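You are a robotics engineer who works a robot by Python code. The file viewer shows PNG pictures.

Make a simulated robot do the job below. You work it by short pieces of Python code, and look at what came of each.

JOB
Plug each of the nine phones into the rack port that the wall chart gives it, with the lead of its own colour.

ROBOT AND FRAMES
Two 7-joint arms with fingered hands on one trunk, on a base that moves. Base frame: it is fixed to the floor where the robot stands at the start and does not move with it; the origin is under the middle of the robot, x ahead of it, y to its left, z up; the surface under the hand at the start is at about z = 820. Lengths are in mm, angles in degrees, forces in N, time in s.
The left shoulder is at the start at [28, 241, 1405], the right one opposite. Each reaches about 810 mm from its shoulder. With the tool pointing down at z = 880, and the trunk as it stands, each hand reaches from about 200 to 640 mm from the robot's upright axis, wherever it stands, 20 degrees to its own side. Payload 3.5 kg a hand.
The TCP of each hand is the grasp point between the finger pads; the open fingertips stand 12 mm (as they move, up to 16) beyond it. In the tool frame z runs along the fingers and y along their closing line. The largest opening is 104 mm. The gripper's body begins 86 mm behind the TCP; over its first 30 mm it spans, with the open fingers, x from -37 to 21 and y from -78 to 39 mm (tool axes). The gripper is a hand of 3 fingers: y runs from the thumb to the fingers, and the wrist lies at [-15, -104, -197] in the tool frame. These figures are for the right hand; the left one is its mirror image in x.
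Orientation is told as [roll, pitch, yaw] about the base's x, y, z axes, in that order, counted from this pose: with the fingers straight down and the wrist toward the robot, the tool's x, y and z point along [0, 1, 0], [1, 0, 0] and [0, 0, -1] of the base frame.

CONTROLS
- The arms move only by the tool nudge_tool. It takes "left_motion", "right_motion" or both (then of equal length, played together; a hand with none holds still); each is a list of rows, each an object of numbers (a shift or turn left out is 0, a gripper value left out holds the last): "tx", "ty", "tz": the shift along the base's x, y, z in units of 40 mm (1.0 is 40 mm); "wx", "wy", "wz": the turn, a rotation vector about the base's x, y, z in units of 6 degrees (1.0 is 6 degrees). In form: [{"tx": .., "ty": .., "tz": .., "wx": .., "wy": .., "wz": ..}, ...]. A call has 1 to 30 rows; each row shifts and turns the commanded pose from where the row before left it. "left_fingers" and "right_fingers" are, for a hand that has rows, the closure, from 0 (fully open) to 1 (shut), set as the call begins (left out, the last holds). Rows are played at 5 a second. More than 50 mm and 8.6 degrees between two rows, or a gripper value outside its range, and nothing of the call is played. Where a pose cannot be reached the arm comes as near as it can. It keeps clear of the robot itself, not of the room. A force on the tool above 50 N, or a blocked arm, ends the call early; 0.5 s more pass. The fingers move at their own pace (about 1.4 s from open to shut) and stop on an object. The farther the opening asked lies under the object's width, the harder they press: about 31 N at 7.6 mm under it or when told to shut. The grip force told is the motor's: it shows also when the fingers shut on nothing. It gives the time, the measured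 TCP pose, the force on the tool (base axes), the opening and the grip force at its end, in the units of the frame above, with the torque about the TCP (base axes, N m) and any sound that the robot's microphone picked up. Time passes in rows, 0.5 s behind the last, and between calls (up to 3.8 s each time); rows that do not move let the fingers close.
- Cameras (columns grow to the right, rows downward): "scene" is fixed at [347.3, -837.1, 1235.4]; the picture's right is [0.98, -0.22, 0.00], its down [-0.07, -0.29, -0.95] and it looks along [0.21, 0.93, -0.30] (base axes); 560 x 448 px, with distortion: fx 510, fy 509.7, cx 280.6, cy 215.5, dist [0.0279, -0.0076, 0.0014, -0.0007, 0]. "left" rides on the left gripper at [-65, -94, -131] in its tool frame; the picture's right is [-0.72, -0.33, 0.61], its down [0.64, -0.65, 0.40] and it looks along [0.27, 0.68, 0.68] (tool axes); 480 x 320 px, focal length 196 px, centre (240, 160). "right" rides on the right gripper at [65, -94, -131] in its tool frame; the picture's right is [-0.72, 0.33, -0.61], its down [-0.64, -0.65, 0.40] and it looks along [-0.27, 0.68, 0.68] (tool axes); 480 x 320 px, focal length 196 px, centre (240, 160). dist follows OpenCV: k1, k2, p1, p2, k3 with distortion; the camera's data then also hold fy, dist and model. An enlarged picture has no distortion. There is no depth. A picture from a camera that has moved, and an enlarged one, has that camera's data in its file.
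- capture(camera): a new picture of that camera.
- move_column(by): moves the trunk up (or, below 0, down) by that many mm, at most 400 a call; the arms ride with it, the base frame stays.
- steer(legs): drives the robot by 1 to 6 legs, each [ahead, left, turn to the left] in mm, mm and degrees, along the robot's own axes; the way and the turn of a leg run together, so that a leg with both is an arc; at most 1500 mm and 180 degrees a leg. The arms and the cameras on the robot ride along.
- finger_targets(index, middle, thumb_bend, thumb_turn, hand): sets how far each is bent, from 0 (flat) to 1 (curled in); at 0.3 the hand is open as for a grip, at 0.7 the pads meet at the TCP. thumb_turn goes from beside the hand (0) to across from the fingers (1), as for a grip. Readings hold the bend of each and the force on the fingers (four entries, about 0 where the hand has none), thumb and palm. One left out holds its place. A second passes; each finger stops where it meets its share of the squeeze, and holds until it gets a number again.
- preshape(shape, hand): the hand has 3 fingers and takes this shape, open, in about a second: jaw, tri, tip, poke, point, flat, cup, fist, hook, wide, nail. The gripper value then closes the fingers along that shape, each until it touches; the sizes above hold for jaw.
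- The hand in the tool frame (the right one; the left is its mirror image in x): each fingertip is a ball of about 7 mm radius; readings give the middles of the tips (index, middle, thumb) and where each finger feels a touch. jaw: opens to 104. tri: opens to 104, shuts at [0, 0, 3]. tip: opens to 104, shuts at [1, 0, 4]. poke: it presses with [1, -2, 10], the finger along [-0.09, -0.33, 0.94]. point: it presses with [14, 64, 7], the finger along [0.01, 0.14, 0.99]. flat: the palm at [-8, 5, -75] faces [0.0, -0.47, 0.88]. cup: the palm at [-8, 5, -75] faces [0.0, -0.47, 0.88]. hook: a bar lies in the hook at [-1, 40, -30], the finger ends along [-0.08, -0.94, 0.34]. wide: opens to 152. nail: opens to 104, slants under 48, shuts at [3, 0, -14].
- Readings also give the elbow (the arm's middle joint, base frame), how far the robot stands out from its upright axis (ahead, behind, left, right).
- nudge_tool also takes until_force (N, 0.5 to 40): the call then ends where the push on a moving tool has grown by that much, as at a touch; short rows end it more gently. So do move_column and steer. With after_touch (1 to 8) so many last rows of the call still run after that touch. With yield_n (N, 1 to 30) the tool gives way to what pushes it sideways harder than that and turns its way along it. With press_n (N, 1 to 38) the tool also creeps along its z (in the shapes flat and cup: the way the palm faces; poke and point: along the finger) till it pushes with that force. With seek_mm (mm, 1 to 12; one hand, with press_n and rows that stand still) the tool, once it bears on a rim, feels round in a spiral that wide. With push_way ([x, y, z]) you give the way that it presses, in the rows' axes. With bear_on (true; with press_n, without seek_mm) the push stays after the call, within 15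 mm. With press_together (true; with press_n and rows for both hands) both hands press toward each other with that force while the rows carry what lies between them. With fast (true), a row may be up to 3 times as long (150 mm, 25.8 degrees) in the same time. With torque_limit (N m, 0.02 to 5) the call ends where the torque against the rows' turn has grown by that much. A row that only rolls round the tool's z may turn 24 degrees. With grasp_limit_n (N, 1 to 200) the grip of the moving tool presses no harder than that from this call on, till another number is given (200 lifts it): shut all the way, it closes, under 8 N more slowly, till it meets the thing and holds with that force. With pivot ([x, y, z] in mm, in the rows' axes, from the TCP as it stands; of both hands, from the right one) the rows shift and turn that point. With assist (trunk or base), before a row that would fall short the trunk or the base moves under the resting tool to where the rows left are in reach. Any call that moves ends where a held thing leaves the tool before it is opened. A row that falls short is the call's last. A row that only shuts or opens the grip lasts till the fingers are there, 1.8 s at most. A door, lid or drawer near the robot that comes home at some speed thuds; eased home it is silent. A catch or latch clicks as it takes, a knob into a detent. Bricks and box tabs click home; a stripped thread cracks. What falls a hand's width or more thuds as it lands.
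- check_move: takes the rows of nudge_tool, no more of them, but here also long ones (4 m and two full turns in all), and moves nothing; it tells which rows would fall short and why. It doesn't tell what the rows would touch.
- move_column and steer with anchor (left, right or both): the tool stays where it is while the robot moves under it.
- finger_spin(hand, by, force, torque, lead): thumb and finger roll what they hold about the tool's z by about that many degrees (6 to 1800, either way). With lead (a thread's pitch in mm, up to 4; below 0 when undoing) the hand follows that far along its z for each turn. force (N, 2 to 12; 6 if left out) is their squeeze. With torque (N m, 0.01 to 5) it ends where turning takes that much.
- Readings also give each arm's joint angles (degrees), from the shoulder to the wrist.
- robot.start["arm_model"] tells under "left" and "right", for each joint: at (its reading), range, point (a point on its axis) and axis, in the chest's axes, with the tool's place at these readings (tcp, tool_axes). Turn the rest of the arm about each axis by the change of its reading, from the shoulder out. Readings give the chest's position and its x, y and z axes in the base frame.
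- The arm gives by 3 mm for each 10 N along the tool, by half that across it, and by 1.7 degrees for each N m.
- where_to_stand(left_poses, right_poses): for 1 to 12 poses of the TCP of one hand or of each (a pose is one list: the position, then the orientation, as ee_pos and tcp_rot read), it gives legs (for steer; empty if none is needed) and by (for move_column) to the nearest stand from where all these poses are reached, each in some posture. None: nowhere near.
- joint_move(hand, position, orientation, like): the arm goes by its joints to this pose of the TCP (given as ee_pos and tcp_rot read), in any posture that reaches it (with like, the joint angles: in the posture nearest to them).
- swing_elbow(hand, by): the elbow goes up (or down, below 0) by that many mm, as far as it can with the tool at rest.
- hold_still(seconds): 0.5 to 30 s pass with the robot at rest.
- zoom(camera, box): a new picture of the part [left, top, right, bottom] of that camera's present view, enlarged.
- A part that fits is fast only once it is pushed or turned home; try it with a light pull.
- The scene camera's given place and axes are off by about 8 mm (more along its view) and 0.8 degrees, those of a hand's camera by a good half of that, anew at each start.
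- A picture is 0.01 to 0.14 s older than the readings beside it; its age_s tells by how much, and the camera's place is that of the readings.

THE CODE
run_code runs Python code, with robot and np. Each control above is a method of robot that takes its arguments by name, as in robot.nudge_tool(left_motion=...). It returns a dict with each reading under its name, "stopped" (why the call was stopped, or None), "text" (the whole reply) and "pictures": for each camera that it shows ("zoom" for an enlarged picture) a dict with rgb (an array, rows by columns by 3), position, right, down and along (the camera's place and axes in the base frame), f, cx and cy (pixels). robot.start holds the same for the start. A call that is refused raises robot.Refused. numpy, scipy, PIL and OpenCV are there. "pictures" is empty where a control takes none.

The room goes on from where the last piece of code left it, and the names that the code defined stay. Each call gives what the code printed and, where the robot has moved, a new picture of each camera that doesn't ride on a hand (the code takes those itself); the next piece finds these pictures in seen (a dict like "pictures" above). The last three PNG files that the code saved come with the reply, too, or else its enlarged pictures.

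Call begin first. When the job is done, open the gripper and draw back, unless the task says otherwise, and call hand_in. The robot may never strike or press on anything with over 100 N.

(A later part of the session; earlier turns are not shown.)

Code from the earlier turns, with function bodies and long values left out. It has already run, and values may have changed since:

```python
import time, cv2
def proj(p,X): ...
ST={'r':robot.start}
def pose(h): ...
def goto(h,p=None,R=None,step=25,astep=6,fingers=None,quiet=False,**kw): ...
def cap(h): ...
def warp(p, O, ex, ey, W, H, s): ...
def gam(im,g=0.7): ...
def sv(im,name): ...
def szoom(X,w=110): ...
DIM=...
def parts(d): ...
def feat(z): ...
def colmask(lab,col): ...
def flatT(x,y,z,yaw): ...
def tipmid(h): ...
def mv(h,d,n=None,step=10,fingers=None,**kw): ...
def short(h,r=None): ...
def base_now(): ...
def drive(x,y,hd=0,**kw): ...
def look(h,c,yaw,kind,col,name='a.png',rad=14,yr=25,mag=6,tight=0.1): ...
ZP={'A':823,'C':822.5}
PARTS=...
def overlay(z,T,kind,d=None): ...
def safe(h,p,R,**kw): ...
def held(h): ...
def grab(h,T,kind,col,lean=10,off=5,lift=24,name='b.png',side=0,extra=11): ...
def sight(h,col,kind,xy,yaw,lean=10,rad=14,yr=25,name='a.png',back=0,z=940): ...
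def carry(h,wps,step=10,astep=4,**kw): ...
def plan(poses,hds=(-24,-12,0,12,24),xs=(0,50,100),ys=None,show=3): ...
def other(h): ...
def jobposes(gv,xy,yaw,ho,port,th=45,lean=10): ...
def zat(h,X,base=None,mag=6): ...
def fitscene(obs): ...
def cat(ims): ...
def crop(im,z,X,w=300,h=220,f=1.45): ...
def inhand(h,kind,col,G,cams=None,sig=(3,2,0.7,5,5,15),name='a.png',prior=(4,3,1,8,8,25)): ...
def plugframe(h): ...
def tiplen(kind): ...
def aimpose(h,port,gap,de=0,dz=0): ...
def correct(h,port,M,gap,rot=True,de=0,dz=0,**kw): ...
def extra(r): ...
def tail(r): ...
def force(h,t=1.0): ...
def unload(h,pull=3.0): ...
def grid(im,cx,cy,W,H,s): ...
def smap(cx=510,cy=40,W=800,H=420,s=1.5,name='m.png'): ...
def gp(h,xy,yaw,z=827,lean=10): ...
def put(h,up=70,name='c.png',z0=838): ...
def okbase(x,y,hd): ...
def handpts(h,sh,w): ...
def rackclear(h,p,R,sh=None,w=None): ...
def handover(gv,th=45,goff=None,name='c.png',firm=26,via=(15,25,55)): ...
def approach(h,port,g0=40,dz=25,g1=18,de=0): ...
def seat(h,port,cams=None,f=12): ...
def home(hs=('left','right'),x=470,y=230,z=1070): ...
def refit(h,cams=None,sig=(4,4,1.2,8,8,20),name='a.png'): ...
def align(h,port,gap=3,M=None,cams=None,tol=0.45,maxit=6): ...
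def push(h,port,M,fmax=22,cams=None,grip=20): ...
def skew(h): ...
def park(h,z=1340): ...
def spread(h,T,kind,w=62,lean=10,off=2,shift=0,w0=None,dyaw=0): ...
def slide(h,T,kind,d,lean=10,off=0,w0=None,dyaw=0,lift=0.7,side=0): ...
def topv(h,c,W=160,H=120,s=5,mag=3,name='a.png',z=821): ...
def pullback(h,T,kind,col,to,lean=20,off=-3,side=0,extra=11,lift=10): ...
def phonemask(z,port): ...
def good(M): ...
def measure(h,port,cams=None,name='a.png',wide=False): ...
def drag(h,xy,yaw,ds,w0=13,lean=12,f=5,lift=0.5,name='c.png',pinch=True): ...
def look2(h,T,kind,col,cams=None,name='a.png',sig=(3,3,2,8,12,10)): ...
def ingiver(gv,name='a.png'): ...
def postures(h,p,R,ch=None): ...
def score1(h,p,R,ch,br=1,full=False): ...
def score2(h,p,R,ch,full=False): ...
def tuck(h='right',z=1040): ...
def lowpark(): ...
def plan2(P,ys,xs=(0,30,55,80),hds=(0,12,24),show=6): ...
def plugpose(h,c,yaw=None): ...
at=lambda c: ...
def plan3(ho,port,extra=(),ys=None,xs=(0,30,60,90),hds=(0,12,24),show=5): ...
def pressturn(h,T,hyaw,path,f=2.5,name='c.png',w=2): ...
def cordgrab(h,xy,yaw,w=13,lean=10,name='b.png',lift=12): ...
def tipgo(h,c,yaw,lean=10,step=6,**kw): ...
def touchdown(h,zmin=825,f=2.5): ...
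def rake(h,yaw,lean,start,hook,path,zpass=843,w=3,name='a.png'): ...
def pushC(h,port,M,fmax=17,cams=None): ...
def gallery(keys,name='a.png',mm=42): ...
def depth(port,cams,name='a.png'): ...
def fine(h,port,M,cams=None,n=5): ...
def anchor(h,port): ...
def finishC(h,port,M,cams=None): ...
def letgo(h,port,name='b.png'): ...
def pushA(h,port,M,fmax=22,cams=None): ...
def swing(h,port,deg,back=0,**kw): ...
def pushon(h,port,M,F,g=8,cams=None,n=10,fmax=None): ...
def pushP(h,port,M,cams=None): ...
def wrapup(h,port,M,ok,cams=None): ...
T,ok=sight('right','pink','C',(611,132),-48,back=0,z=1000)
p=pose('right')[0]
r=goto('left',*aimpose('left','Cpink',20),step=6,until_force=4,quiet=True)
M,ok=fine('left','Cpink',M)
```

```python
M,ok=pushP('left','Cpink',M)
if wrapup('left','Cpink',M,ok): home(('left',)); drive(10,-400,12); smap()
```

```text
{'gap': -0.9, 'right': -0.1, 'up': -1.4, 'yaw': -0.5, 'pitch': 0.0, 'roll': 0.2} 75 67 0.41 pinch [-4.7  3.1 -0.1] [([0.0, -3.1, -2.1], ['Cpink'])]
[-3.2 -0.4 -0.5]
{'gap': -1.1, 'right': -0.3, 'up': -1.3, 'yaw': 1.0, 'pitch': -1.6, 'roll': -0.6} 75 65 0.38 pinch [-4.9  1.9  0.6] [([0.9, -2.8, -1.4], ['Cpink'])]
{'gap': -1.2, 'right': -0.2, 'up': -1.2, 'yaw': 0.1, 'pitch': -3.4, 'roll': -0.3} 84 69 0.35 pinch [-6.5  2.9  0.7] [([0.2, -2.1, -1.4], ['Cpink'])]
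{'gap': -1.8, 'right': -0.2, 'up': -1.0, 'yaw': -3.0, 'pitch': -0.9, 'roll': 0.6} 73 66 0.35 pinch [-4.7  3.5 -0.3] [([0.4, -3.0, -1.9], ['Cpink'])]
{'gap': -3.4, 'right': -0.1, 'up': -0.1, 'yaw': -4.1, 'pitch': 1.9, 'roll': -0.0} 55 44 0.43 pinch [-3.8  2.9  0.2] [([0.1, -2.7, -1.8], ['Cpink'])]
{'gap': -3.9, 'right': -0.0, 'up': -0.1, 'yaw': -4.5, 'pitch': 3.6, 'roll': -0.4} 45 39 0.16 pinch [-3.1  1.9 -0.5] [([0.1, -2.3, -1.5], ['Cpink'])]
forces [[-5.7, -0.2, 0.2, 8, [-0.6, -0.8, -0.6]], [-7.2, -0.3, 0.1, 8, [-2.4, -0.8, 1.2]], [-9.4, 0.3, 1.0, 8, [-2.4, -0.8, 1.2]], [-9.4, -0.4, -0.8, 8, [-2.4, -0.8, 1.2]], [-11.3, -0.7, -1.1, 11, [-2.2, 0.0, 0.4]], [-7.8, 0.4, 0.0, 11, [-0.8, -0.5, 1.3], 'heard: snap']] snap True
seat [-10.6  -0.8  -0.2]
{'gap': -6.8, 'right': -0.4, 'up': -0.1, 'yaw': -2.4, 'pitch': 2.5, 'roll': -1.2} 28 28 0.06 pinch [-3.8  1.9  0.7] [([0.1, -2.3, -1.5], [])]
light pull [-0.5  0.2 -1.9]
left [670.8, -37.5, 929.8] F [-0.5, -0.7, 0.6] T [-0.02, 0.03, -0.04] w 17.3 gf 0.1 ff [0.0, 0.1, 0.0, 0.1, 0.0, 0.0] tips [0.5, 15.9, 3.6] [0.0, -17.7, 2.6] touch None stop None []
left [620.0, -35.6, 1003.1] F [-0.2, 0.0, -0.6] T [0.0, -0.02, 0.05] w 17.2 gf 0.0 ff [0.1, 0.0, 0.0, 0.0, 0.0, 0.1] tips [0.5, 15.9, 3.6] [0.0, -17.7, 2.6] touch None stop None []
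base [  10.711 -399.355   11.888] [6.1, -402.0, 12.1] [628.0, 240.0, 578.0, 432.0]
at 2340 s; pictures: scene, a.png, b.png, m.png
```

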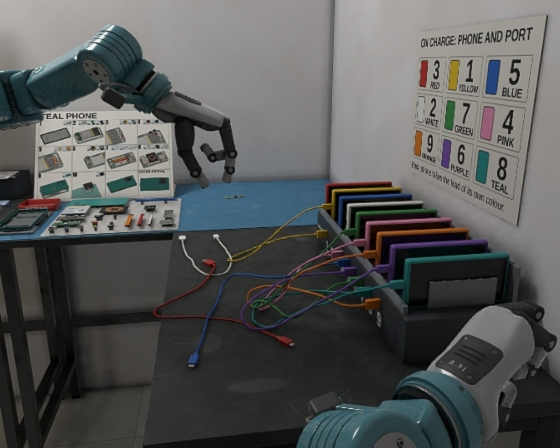

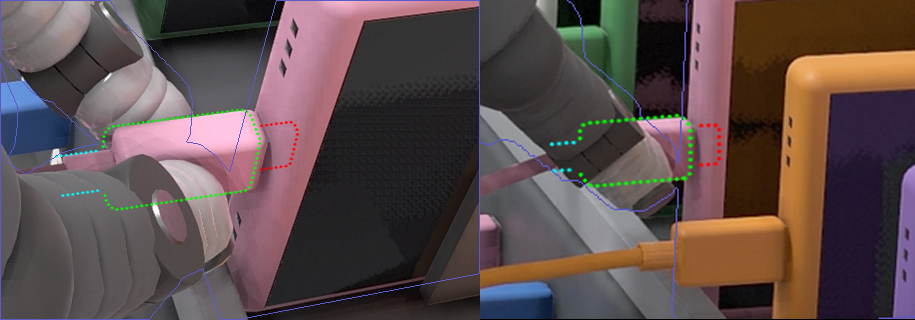

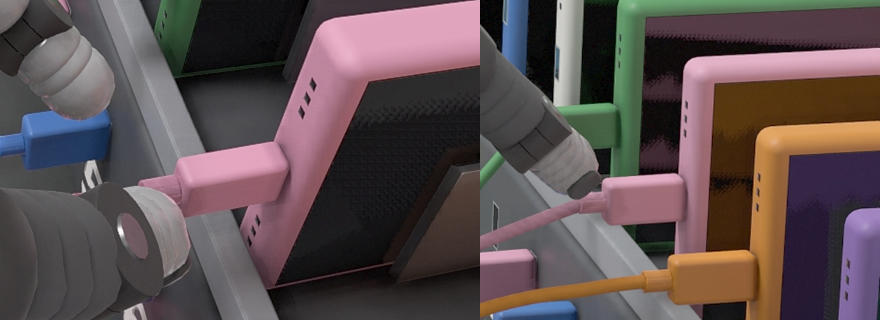

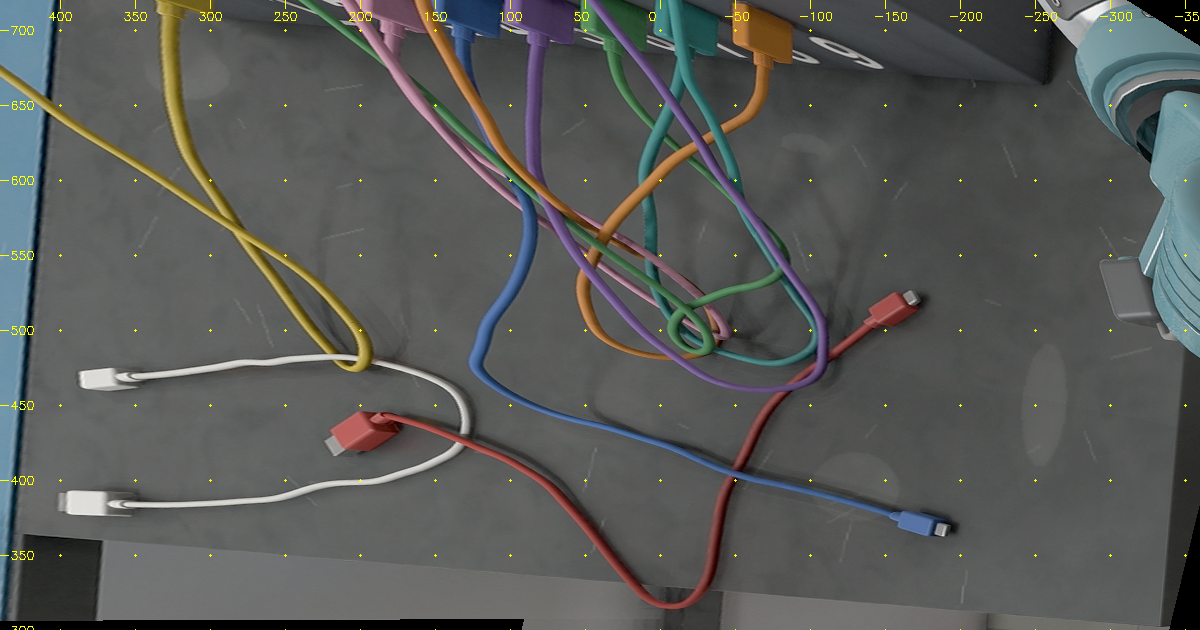

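```python
drive(-10,-290,0); tuck()
st=plan([gp('left',(432,198),122),gp('left',(432,198),122,z=880),gp('left',(572,125),5)],hds=(0,12,24,36),xs=(-50,0,50),show=4)
b=base_now(); drive(st[0],st[1],st[2])
T,ok=sight('left','red','A',(431,197),120,rad=16,yr=35); print(ok); topv('left',(440,180),W=200,H=150,s=4.5,mag=1.2,name='b.png')
```

```text
base [ -11.1   -289.579   -0.028] [-10.9, -291.6, 0.2] [628.0, 240.0, 578.0, 432.0]
tuck [ 428.9 -489.2 1042.9] [ 428.802 -489.795 1040.   ] elbow rel [ 214. -439. 1034.] [512.0, 240.0, 578.0, 510.0]
(np.float64(20.9), 0, -200, 0, [28.0, 22.0, 28.0])
(np.float64(19.2), 0, -175, 0, [27.0, 20.0, 37.0])
(np.float64(18.7), 50, -200, 12, [28.0, 22.0, 29.0])
(np.float64(18.3), 0, -25, 0, [25.0, 21.0, 54.0])
base [   0.6   -198.969    0.093] [-1.8, -198.1, 0.3] [512.0, 240.0, 578.0, 510.0]
red A {'c': [431.7, 191.3, 823.0], 'yaw': 123.2, 'pitch_up': -0.4, 'roll': 1.2} 226 207 0.37
True
at 2350 s; pictures: scene, a.png, b.png
```

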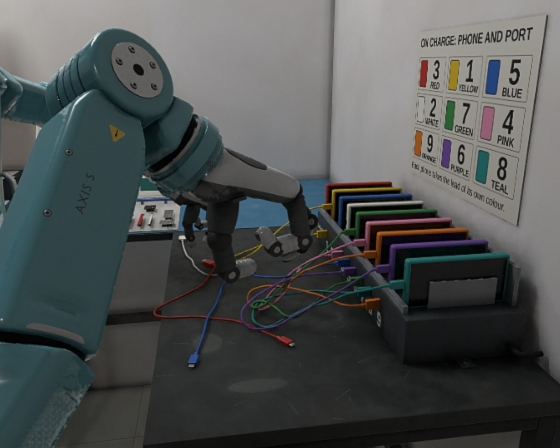

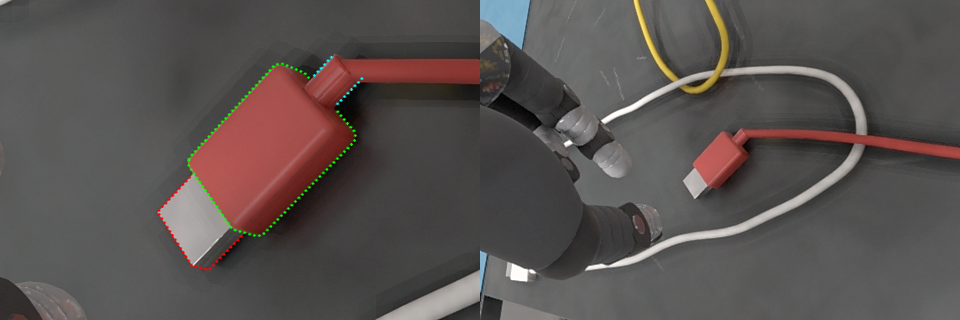

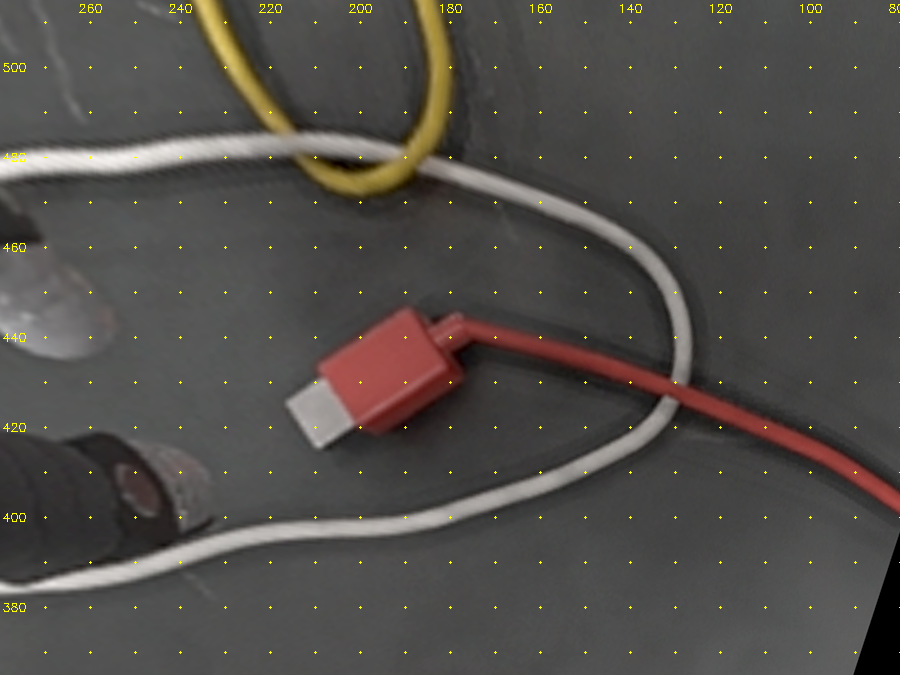

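```python
if grab('left',T,'A','red',off=4,side=2):
    ok=carry('left',[(445,188,872,108),(495,165,885,62),(550,140,872,22),(584,130,848,2)]); print(ok)
    if ok: put('left',up=60); topv('left',(520,130),W=220,H=220,s=3.5,mag=1.0,name='a.png')
```

```text
tips at z 829.3 [[-5.7, 15.9, -7.6], None, None] w 11.8
left [427.8, 198.3, 838.0] F [-0.4, 0.5, 0.3] T [0.03, 0.03, 0.0] w 11.4 gf 3.1 ff [3.6, 0.0, 0.0, 0.1, 3.7, 0.0] tips [-3.1, 12.0, -13.3] [-2.7, -15.0, -14.1] touch [[-2.9, 6.5, -13.8], None, [-2.4, -9.1, -14.1]] stop None []
left [594.2, 128.6, 839.4] F [-0.1, 0.1, -0.4] T [-0.01, 0.01, -0.03] w 12.3 gf 3.4 ff [3.1, 0.1, 0.0, 0.1, 3.1, 0.0] tips [-4.2, 13.2, -13.8] [-2.7, -15.0, -14.1] touch [[-3.8, 6.9, -12.6], None, [-3.2, -8.4, -15.2]] stop None []
True
put at [588.7 129.3 829.2]
at 2374 s; pictures: scene, b.png, c.png, a.png
```

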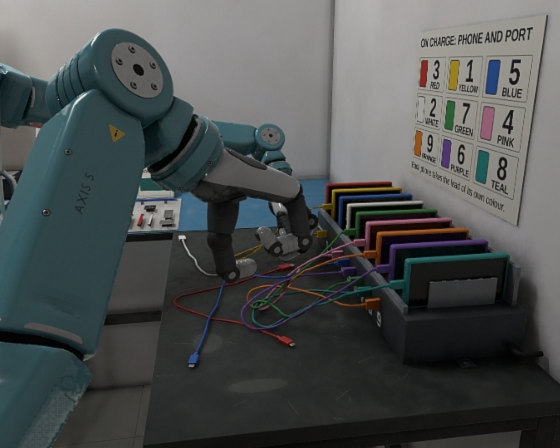

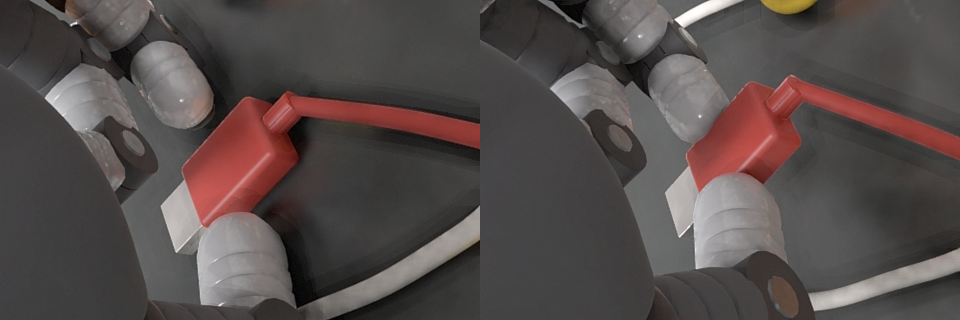

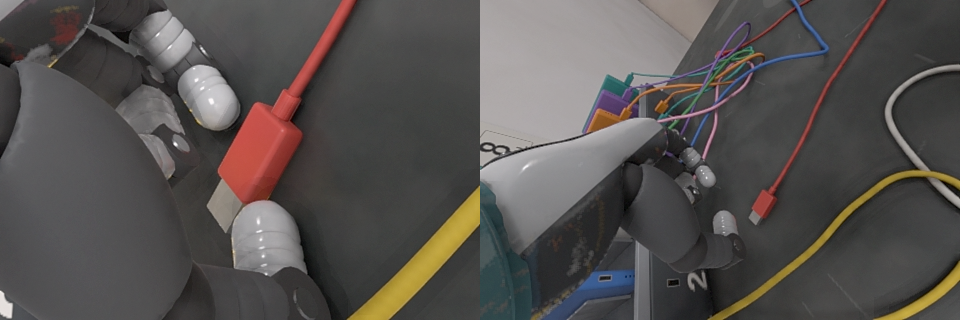

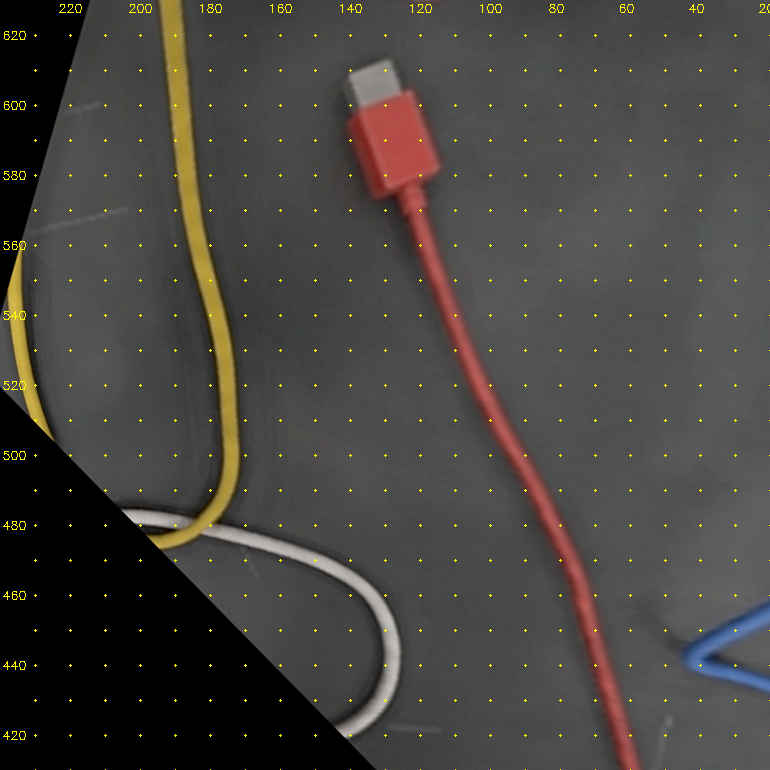

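```python
home(('left',)); st=plan3((602,108,-3),'A3',extra=[gp('right',(588,128),18)],show=3); drive(*st); home(('right',))
T,ok=sight('right','red','A',(588,128),18,back=10,z=1000); print(ok)
if ok and grab('right',T,'A','red',off=5.5):
    ok=carry('right',[(592,120,875,10),(600,106,912,-3)]); print(ok)
    if ok: handover('right'); print(held('left'),skew('left'))
```

```text
(np.float64(20.8), 90, -150, 24, [24.0, 27.0, 37.0, 60.0, 56.0, 26.0])
(np.float64(17.5), 90, -125, 24, [20.0, 24.0, 42.0, 58.0, 53.0, 32.0])
(np.float64(15.0), 60, -50, 12, [20.0, 17.0, 35.0, 48.0, 40.0, 21.0])
base [  92.89  -146.243   24.38 ] [89.5, -150.1, 24.5] [526.0, 240.0, 579.0, 509.0]
red A {'c': [582.8, 129.5, 823.0], 'yaw': 20.1, 'pitch_up': -0.6, 'roll': -0.9} 225 212 0.25
True
tips at z 828.3 [[6.0, 16.4, -7.0], None, None] w 12.7
right [592.9, 131.6, 837.0] F [0.7, 0.0, -0.1] T [0.0, -0.01, -0.01] w 12.7 gf 3.6 ff [2.9, 0.0, 0.1, 0.0, 2.9, 0.1] tips [2.9, 13.5, -14.1] [2.7, -13.8, -14.7] touch [[1.9, 8.6, -12.4], None, [3.2, -8.4, -15.6]] stop None []
right [610.3, 105.2, 901.8] F [0.0, 0.8, -1.0] T [0.04, -0.04, 0.01] w 12.7 gf 2.6 ff [2.9, 0.0, 0.1, 0.0, 3.0, 0.0] tips [2.9, 13.5, -14.1] [2.7, -13.8, -14.7] touch [[1.9, 7.4, -12.9], None, [3.5, -8.2, -15.3]] stop None []
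True
in giver {'c': [599.9, 106.5, 912.3], 'yaw': -0.8, 'pitch_up': 3.1, 'roll': -5.7} 178 136 0.37 pinch at [ 5.3 -1.4  2.8]
approach error [0.5 1.3 0.4] None
in receiver {'c': [599.8, 105.9, 912.5], 'yaw': 0.0, 'pitch_up': 8.9, 'roll': -3.8} 139 129 0.25 pinch at [-4.7  1.1  1.1] grip 7.9
True [-0.9 -1.8  0.7]
at 2417 s; pictures: scene, a.png, b.png, c.png
```

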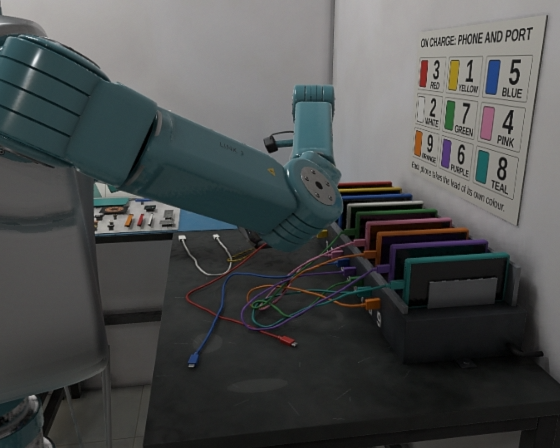

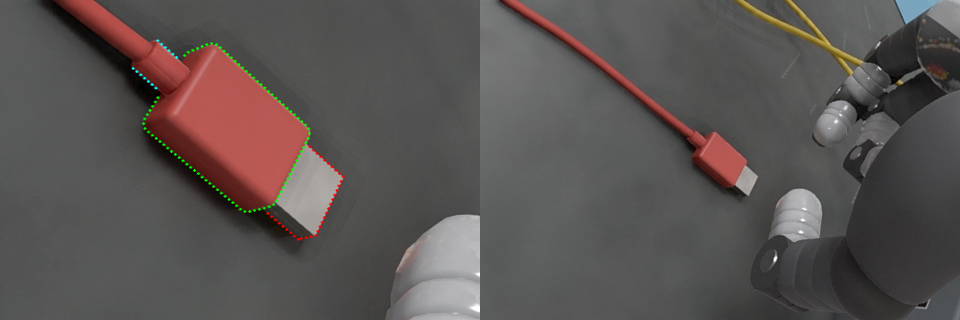

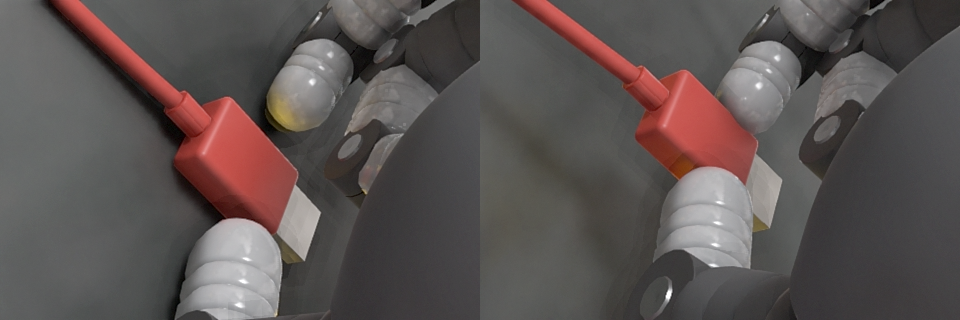

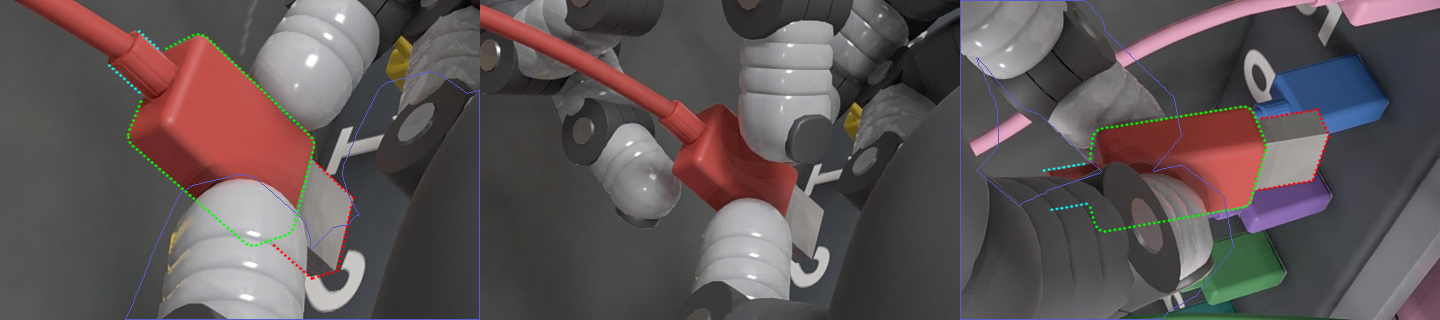

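```python
p=pose('right')[0]; goto('right',[p[0]-20,p[1]-60,1050],None,step=30,quiet=True); park('right')
approach('left','A3',dz=30); M,ok=align('left','A3',tol=0.6,maxit=4); M,ok=fine('left','A3',M); print(ok,force('left',0.5),skew('left'))
```

```text
elbow [550.6, -366.9, 1190.7]
clear 8.2 [62.3, 2.6, -79.6, 73.5, 1.0, -89.8, 152.9] True
{'gap': 17.4, 'right': -0.2, 'up': 0.5, 'yaw': 0.7, 'pitch': 0.7, 'roll': -1.4} 172 166 0.22 pinch [-4.6  2.2  0.5] [([-1.4, -1.3, -1.7], ['A3', 'A2', 'Cwhite'])]
{'gap': 6.0, 'right': -1.2, 'up': -0.1, 'yaw': 0.1, 'pitch': 1.2, 'roll': -1.3} 153 139 0.19 pinch [-3.6  3.  -1.6] [([-1.6, -2.0, -2.0], ['A3', 'A2', 'Cwhite'])]
{'gap': 3.5, 'right': 1.1, 'up': 0.1, 'yaw': 0.5, 'pitch': 0.9, 'roll': -1.5} 164 147 0.23 pinch [-6.1  1.4 -2. ] [([0.7, -3.5, -1.3], ['A3', 'A2', 'Cwhite'])]
{'gap': 3.2, 'right': -1.3, 'up': -0.9, 'yaw': 0.5, 'pitch': 0.8, 'roll': -1.6} 164 142 0.22 pinch [-4.8  2.9 -0.5] [([-1.2, -2.5, -1.6], ['A3', 'A2', 'Cwhite'])]
{'gap': 3.4, 'right': -0.4, 'up': -0.1, 'yaw': 0.3, 'pitch': 0.8, 'roll': -1.8} 161 151 0.15 pinch [-5.1  2.8 -0.7] [([-0.6, -3.1, -1.6], ['A3', 'A2', 'Cwhite'])]
True [-0.381 -0.972  0.   ] [-0.9 -1.8  0.7]
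at 2429 s; pictures: scene, a.png
```

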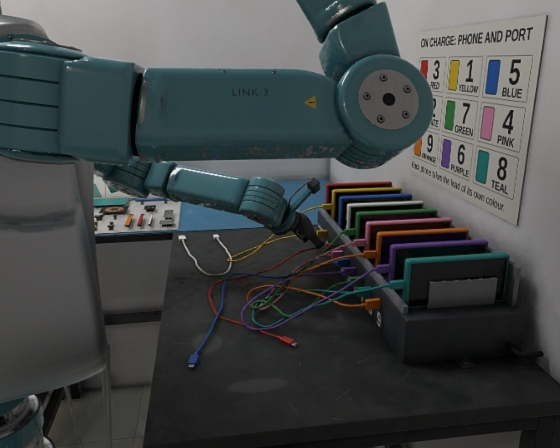

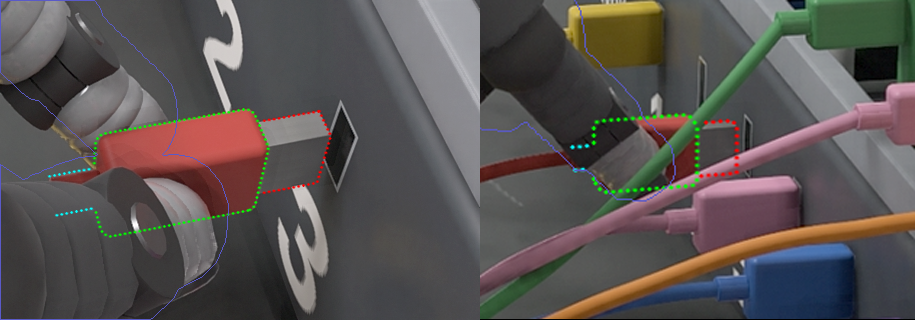

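```python
M,ok=pushP('left','A3',M)
if wrapup('left','A3',M,ok): home(('left',)); smap()
```

```text
{'gap': -3.0, 'right': -0.8, 'up': -1.7, 'yaw': 0.5, 'pitch': 2.0, 'roll': -2.1} 123 109 0.25 pinch [-5.3  4.   0.3] [([0.0, -2.4, -1.1], ['A2', 'Cwhite', 'Cblue'])]
[-3.6  0.1  0.1]
{'gap': -3.9, 'right': -1.0, 'up': -1.9, 'yaw': -1.7, 'pitch': 0.4, 'roll': -2.2} 121 110 0.25 pinch [-5.4  5.1 -0.5] [([-0.5, -2.3, -1.7], ['A2', 'Cwhite', 'Cblue'])]
{'gap': -4.3, 'right': -0.4, 'up': -0.8, 'yaw': -0.4, 'pitch': -0.2, 'roll': -1.9} 114 90 0.35 pinch [-3.9  4.7  1. ] [([-1.1, -1.3, -2.1], ['A2', 'Cwhite', 'Cblue'])]
{'gap': -6.0, 'right': -1.1, 'up': -1.9, 'yaw': -2.2, 'pitch': -1.0, 'roll': -1.3} 121 105 0.27 pinch [-5.2  3.4  2.1] [([-0.3, -1.7, -0.8], ['A2', 'Cwhite', 'Cblue'])]
{'gap': -6.5, 'right': -1.0, 'up': -1.9, 'yaw': -2.1, 'pitch': 0.1, 'roll': -1.6} 100 84 0.37 pinch [-3.4  5.4  0.3] [([-0.4, -1.6, -0.9], ['A2', 'Cwhite', 'Cblue'])]
forces [[-5.5, -0.7, 0.4, 12, [-1.4, -1.1, 2.1]], [-6.2, -1.2, 0.3, 12, [-1.4, -1.1, 2.1]], [-11.2, -0.3, 0.4, 12, [-3.2, -1.0, 1.8]], [-12.4, -0.7, 0.6, 16, [-1.9, -0.2, 0.9]], [-10.1, 0.2, 0.3, 16, [-0.5, -2.2, 2.7], 'heard: snap']] snap True
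seat [-12.5   1.2  -0.1]
{'gap': -10.2, 'right': -0.0, 'up': 0.1, 'yaw': -1.1, 'pitch': 1.3, 'roll': -1.8} 99 73 0.25 pinch [-2.6  3.   1.4] [([-1.6, -1.6, -1.6], ['Cwhite', 'Cblue'])]
light pull [ 4.9  0.2 -0.7]
{'gap': -10.1, 'right': 0.3, 'up': 0.2, 'yaw': -0.2, 'pitch': 1.0, 'roll': -2.1} 96 85 0.29 pinch [-4.6  2.3 -0.2] [([-0.8, -1.5, -1.0], ['A2', 'Cwhite', 'Cblue'])]
left [672.6, 112.8, 870.4] F [0.3, 0.1, -0.8] T [-0.01, 0.01, 0.01] w 18.2 gf 0.0 ff [0.0, 0.0, 0.0, 0.0, 0.0, 0.0] tips [0.1, 16.4, 4.4] [-0.3, -17.2, 3.7] touch None stop None []
left [624.3, 112.9, 945.4] F [-0.2, -1.0, 0.6] T [0.0, 0.02, 0.04] w 18.2 gf 0.1 ff [0.1, 0.0, 0.0, 0.1, 0.1, 0.1] tips [0.1, 16.4, 4.4] [-0.3, -17.2, 3.7] touch None stop None []
at 2454 s; pictures: scene, a.png, b.png, m.png
```

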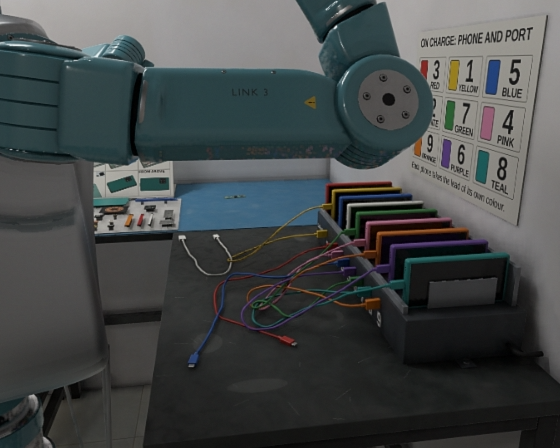

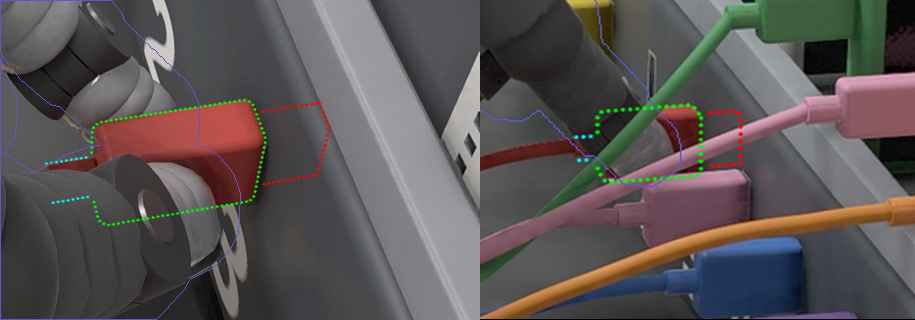

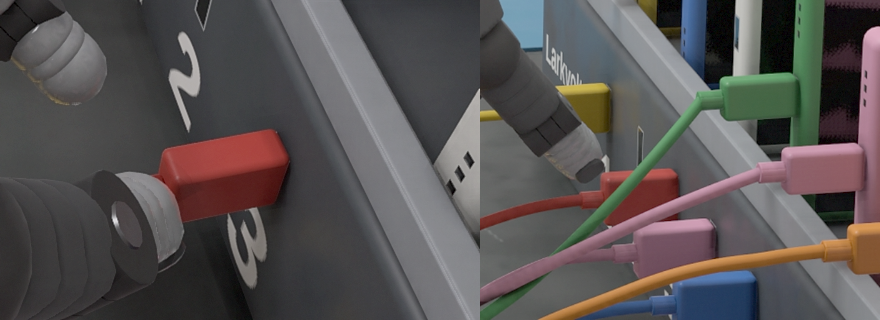

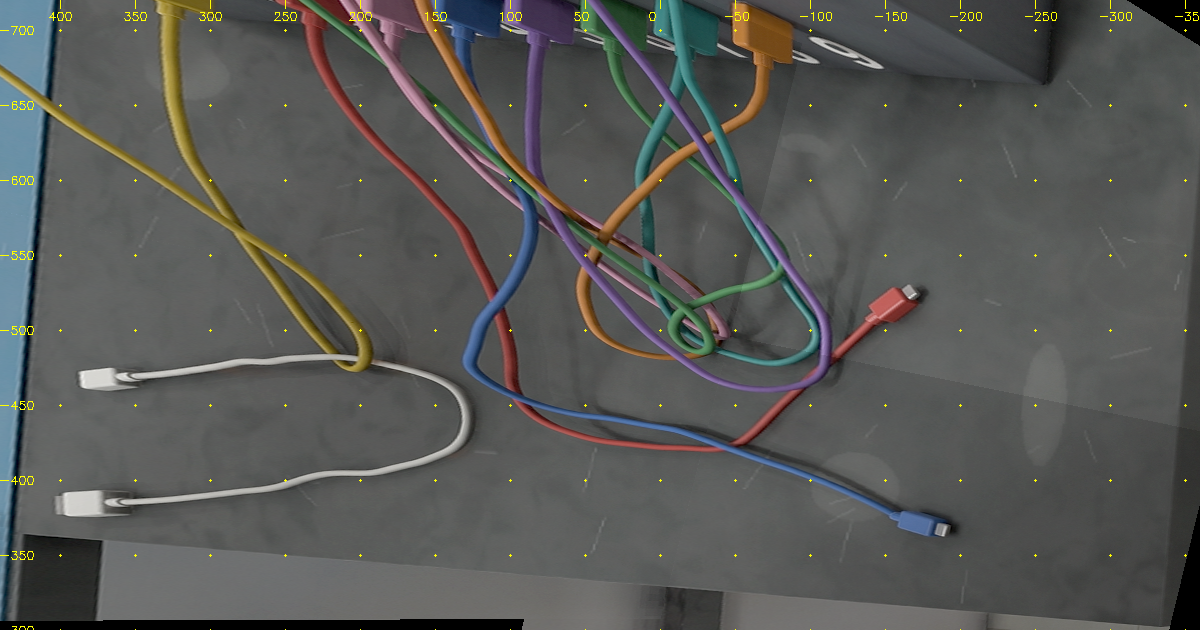

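```python
import inspect
smap()
```

```text
at 2454 s; pictures: m.png
```

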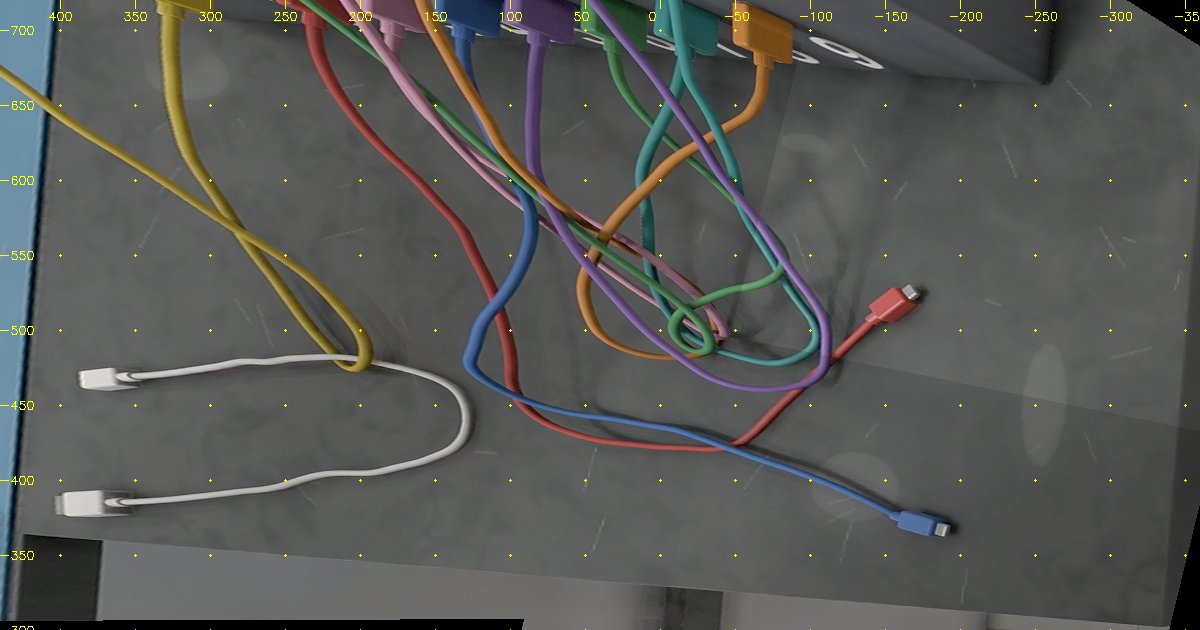

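```python
st=plan([gp('left',(385,382),90),gp('left',(385,382),90,z=900),gp('left',(430,200),20,z=870),gp('left',(560,170),0)],hds=(-12,0,12,24),xs=(0,25,50,75,100),show=6)
print(base_now(),pose('left')[0],pose('right')[0],ST['r']['right_elbow'])
```

```text
(np.float64(31.5), 0, -150, 0, [41.0, 33.0, 42.0, 32.0])
(np.float64(29.4), 50, -150, 12, [39.0, 32.0, 41.0, 34.0])
(np.float64(28.6), 25, -150, 0, [37.0, 29.0, 37.0, 55.0])
(np.float64(27.3), 0, -150, -12, [38.0, 30.0, 35.0, 58.0])
(np.float64(27.2), 0, -125, 0, [36.0, 28.0, 39.0, 42.0])
(np.float64(26.8), 100, -150, 24, [40.0, 33.0, 42.0, 30.0])
[  91.696 -147.157   24.401] [ 426.4  257.3 1071.5] [ 578.5  -86.1 1341.8] [549.4, -366.6, 1189.5]
at 2454 s; pictures: none, as the robot has not moved
```

```python
T,ok=sight('left','white','A',(385,382),90,back=15,z=1000); print(ok)
```

```text
white A {'c': [383.6, 377.5, 823.0], 'yaw': 93.5, 'pitch_up': 0.2, 'roll': 0.5} 75 70 0.15
False
at 2458 s; pictures: scene, a.png
```

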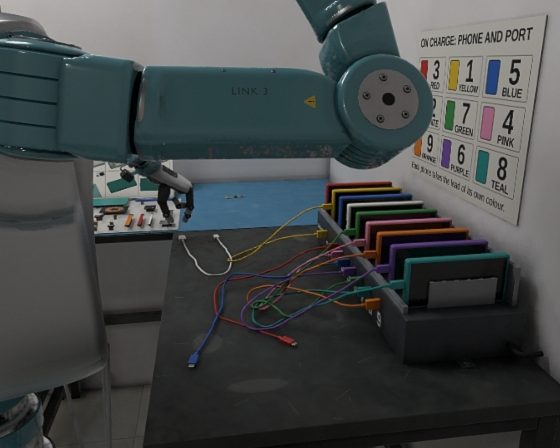

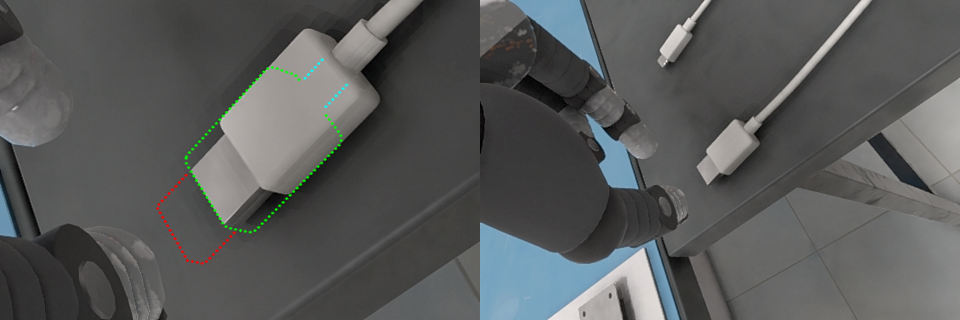

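```python
def initflat(z,c,yaw,kind,col,rad=14,yr=25,zc=None):
    zc=ZP[kind] if zc is None else zc; s=2.0; W=2*rad+70
    im,m=warp(z,[c[0],c[1],zc],[1,0,0],[0,1,0],W,W,s)
    lab=cv2.cvtColor(gam(im,0.8).astype(np.float32)/255,cv2.COLOR_RGB2Lab); M=(colmask(lab,col)*m).astype(np.float32)-0.45*m
    best=(-1e9,)
    for yw in np.arange(yaw-yr,yaw+yr+0.1,4):
        T=flatT(c[0],c[1],zc,yw); K=np.zeros((int(70*s),int(70*s)),np.float32); P=parts(DIM[kind]); cab=np.array([[x,y,zz] for x in(-32,-12) for y in(-1.8,1.8) for zz in(-2,0)])
        for pp,val in((P[1],0.3 if col=='white' else -0.5),(cab,1),(P[2],1),(P[0],1)):
            X=pp@T[1].T+T[0]; o=z['position']; Y=o+(X-o)*((zc-o[2])/(X[:,2]-o[2]))[:,None]
            q=(Y[:,:2]-T[0][:2])*s+35*s-0.5; cv2.fillConvexPoly(K,np.round(cv2.convexHull(q.astype(np.float32))*8).astype(np.int32),float(val),shift=3)
        ring=(cv2.dilate((K>0).astype(np.uint8),np.ones((11,11) if col=='white' else (7,7)))>0)&(K==0); K[ring]=-0.8 if col=='white' else -0.5
        sc=cv2.matchTemplate(M.astype(np.float32),K,cv2.TM_CCORR); j,i=np.unravel_index(sc.argmax(),sc.shape)
        if sc[j,i]>best[0]: best=(sc[j,i],c[0]+i/s-rad,c[1]+j/s-rad,yw)
    return flatT(best[1],best[2],zc,best[3])
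def regscore(z,T,kind,col):
    if 'cm' not in z: z['cm']=colmask(feat(z),col)[::2,::2]
    K=np.zeros(z['cm'].shape,np.uint8); Ps=PARTS[kind]
    def fill(K,pp): cv2.fillConvexPoly(K,np.round(cv2.convexHull((proj(z,pp@T[1].T+T[0])/2-0.25).astype(np.float32))*8).astype(np.int32),1,shift=3)
    for pp in (Ps[0],Ps[2]): fill(K,pp)
    vis=1-z['occ'][::2,::2] if z.get('occ') is not None else 1
    if col!='white': return float((K*(z['cm']-vis*(1-z['cm']))).sum())
    S=K.copy(); fill(S,Ps[1]); cm=z['cm']*vis
    return float((K*(cm-vis*(1-cm))).sum()+0.7*((S-K)*cm).sum())
T,z_=look('left',(384,372),93,'A','white',rad=16,tight=2)
lab=feat(z_); 
for nm,X in dict(body=T[0]+[0,0,4],shell=T[0]+T[1][:,0]*16+[0,0,2],table=T[0]+[25,0,-4]).items():
    u=proj(z_,np.array([X]))[0]; print(nm,lab[int(u[1]),int(u[0])])
print(lab[120,30],lab[280,140],DIM)
sv(np.hstack([overlay(z_,T,'A'),np.repeat((colmask(lab,'white')*255).astype(np.uint8)[...,None],3,2)]),'a.png')
```

```text
{'c': [384.2, 368.0, 823.0], 'yaw': 93.0, 'pitch_up': -0.6, 'roll': 0.5} {'n': 221, 'inl': 219, 'med': 0.19, 'sd': array([0.1 , 0.08, 0.1 , 1.26, 0.77, 0.53])}
body [64.935  1.372  2.731]
shell [61.131  1.752  1.637]
table [25.759  0.733 -0.103]
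[35.141 -0.388  0.026] [35.353 -0.373  0.003] {'A': {'Lb': 24.4, 'Wb': 16.4, 'Tb': 8.4, 'rb': 1.7, 'Ls': 10, 'Ws': 12, 'Ts': 4.6, 'rs': 0, 'Lr': 7, 'rr': 2.8}, 'C': {'Lb': 22.4, 'Wb': 12.4, 'Tb': 7.3, 'rb': 1.8, 'Ls': 6.5, 'Ws': 8.2, 'Ts': 2.6, 'rs': 0.8, 'Lr': 7, 'rr': 2.8}}
at 2458 s; pictures: a.png
```

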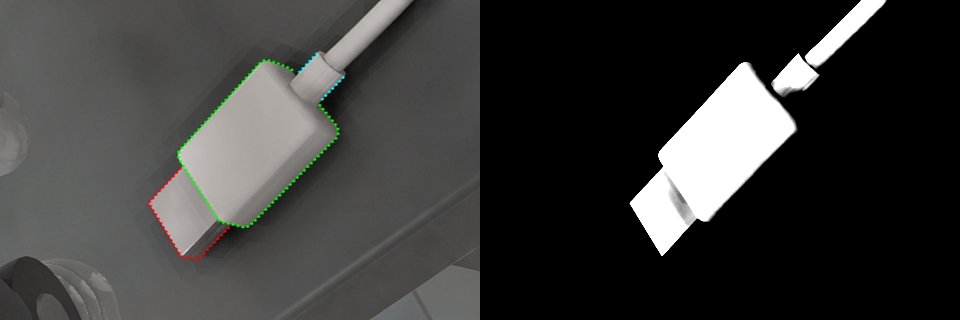

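```python
ok=grab('left',T,'A','white',off=4,lean=10,extra=9); print(ok)
```

```text
tips at z 827.6 [[-6.0, 15.2, -7.7], None, None] w 12.3
left [384.3, 379.4, 835.7] F [0.9, -0.2, -0.2] T [0.04, -0.02, 0.01] w 11.9 gf 3.5 ff [3.5, 0.1, 0.0, 0.0, 3.5, 0.0] tips [-3.4, 12.7, -13.7] [-2.0, -15.7, -15.0] touch [[-2.7, 8.0, -14.0], None, [-3.2, -8.1, -14.7]] stop None []
True
at 2469 s; pictures: scene, b.png
```

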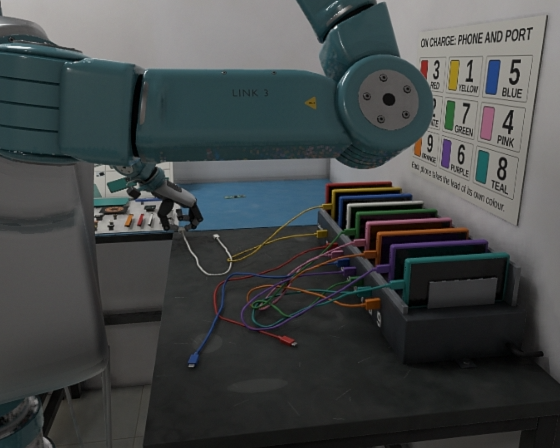

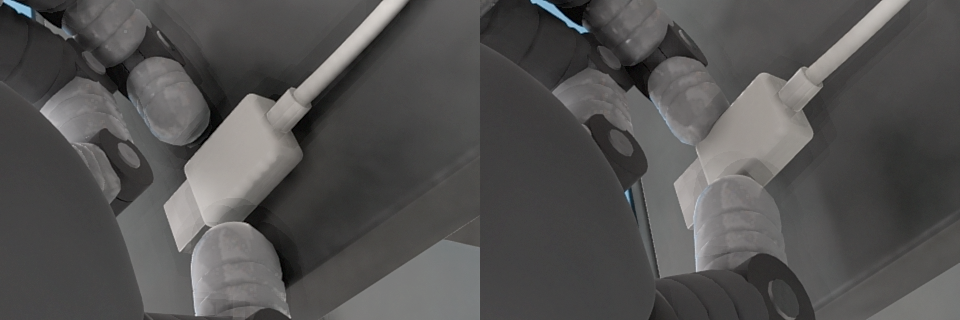

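```python
ok=carry('left',[(400,345,885,75),(430,270,900,35),(455,190,900,5),(500,158,885,0)]); print(ok); smap()
sv(cat([gam(zat('left',tipmid('left'),mag=3)['rgb']),gam(cap('left')['rgb'])]),'a.png')
```

```text
left [508.0, 156.8, 877.1] F [0.5, 0.1, -0.2] T [-0.02, -0.02, 0.0] w 11.9 gf 3.6 ff [3.2, 0.0, 0.0, 0.0, 3.3, 0.0] tips [-3.5, 11.1, -14.3] [-2.0, -15.7, -15.0] touch [[-2.7, 7.4, -14.3], None, [-2.2, -8.9, -15.4]] stop None []
True
at 2477 s; pictures: scene, m.png, a.png
```

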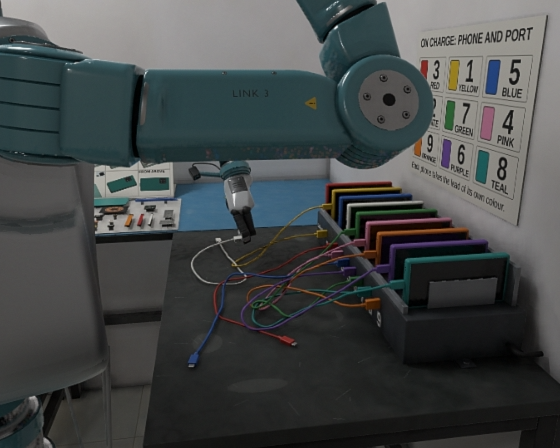

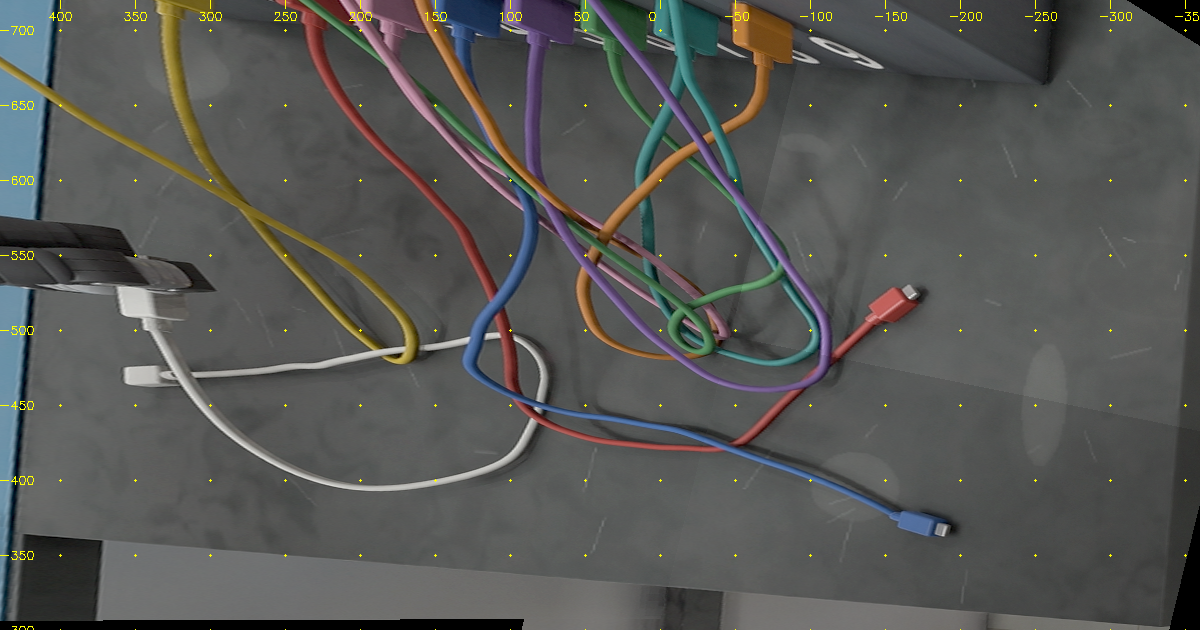

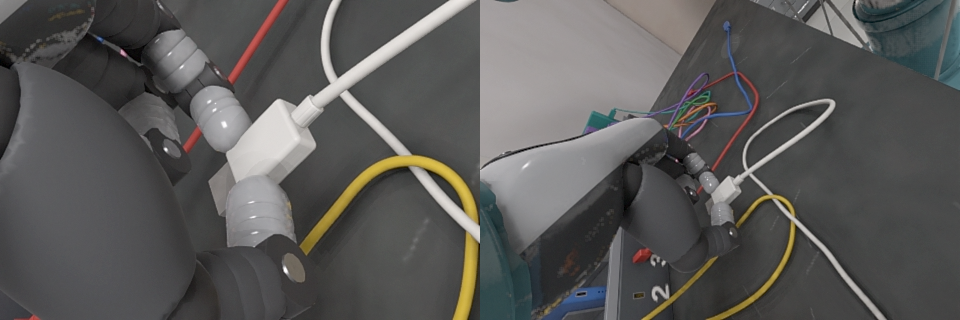

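```python
z=cap('left')
for X in ([540,143,819],[540,110,821],[540,180,821],[500,143,819]):
    print(X,proj(z,np.array([X],float)))
mv('left',[-40,0,15],step=10)
_=topv('left',(540,150),W=200,H=160,s=4,mag=2)
```

```text
[540, 143, 819] [[257.622 213.677]]
[540, 110, 821] [[246.467 191.706]]
[540, 180, 821] [[270.322 243.716]]
[500, 143, 819] [[281.019 191.564]]
at 2478 s; pictures: scene, a.png
```

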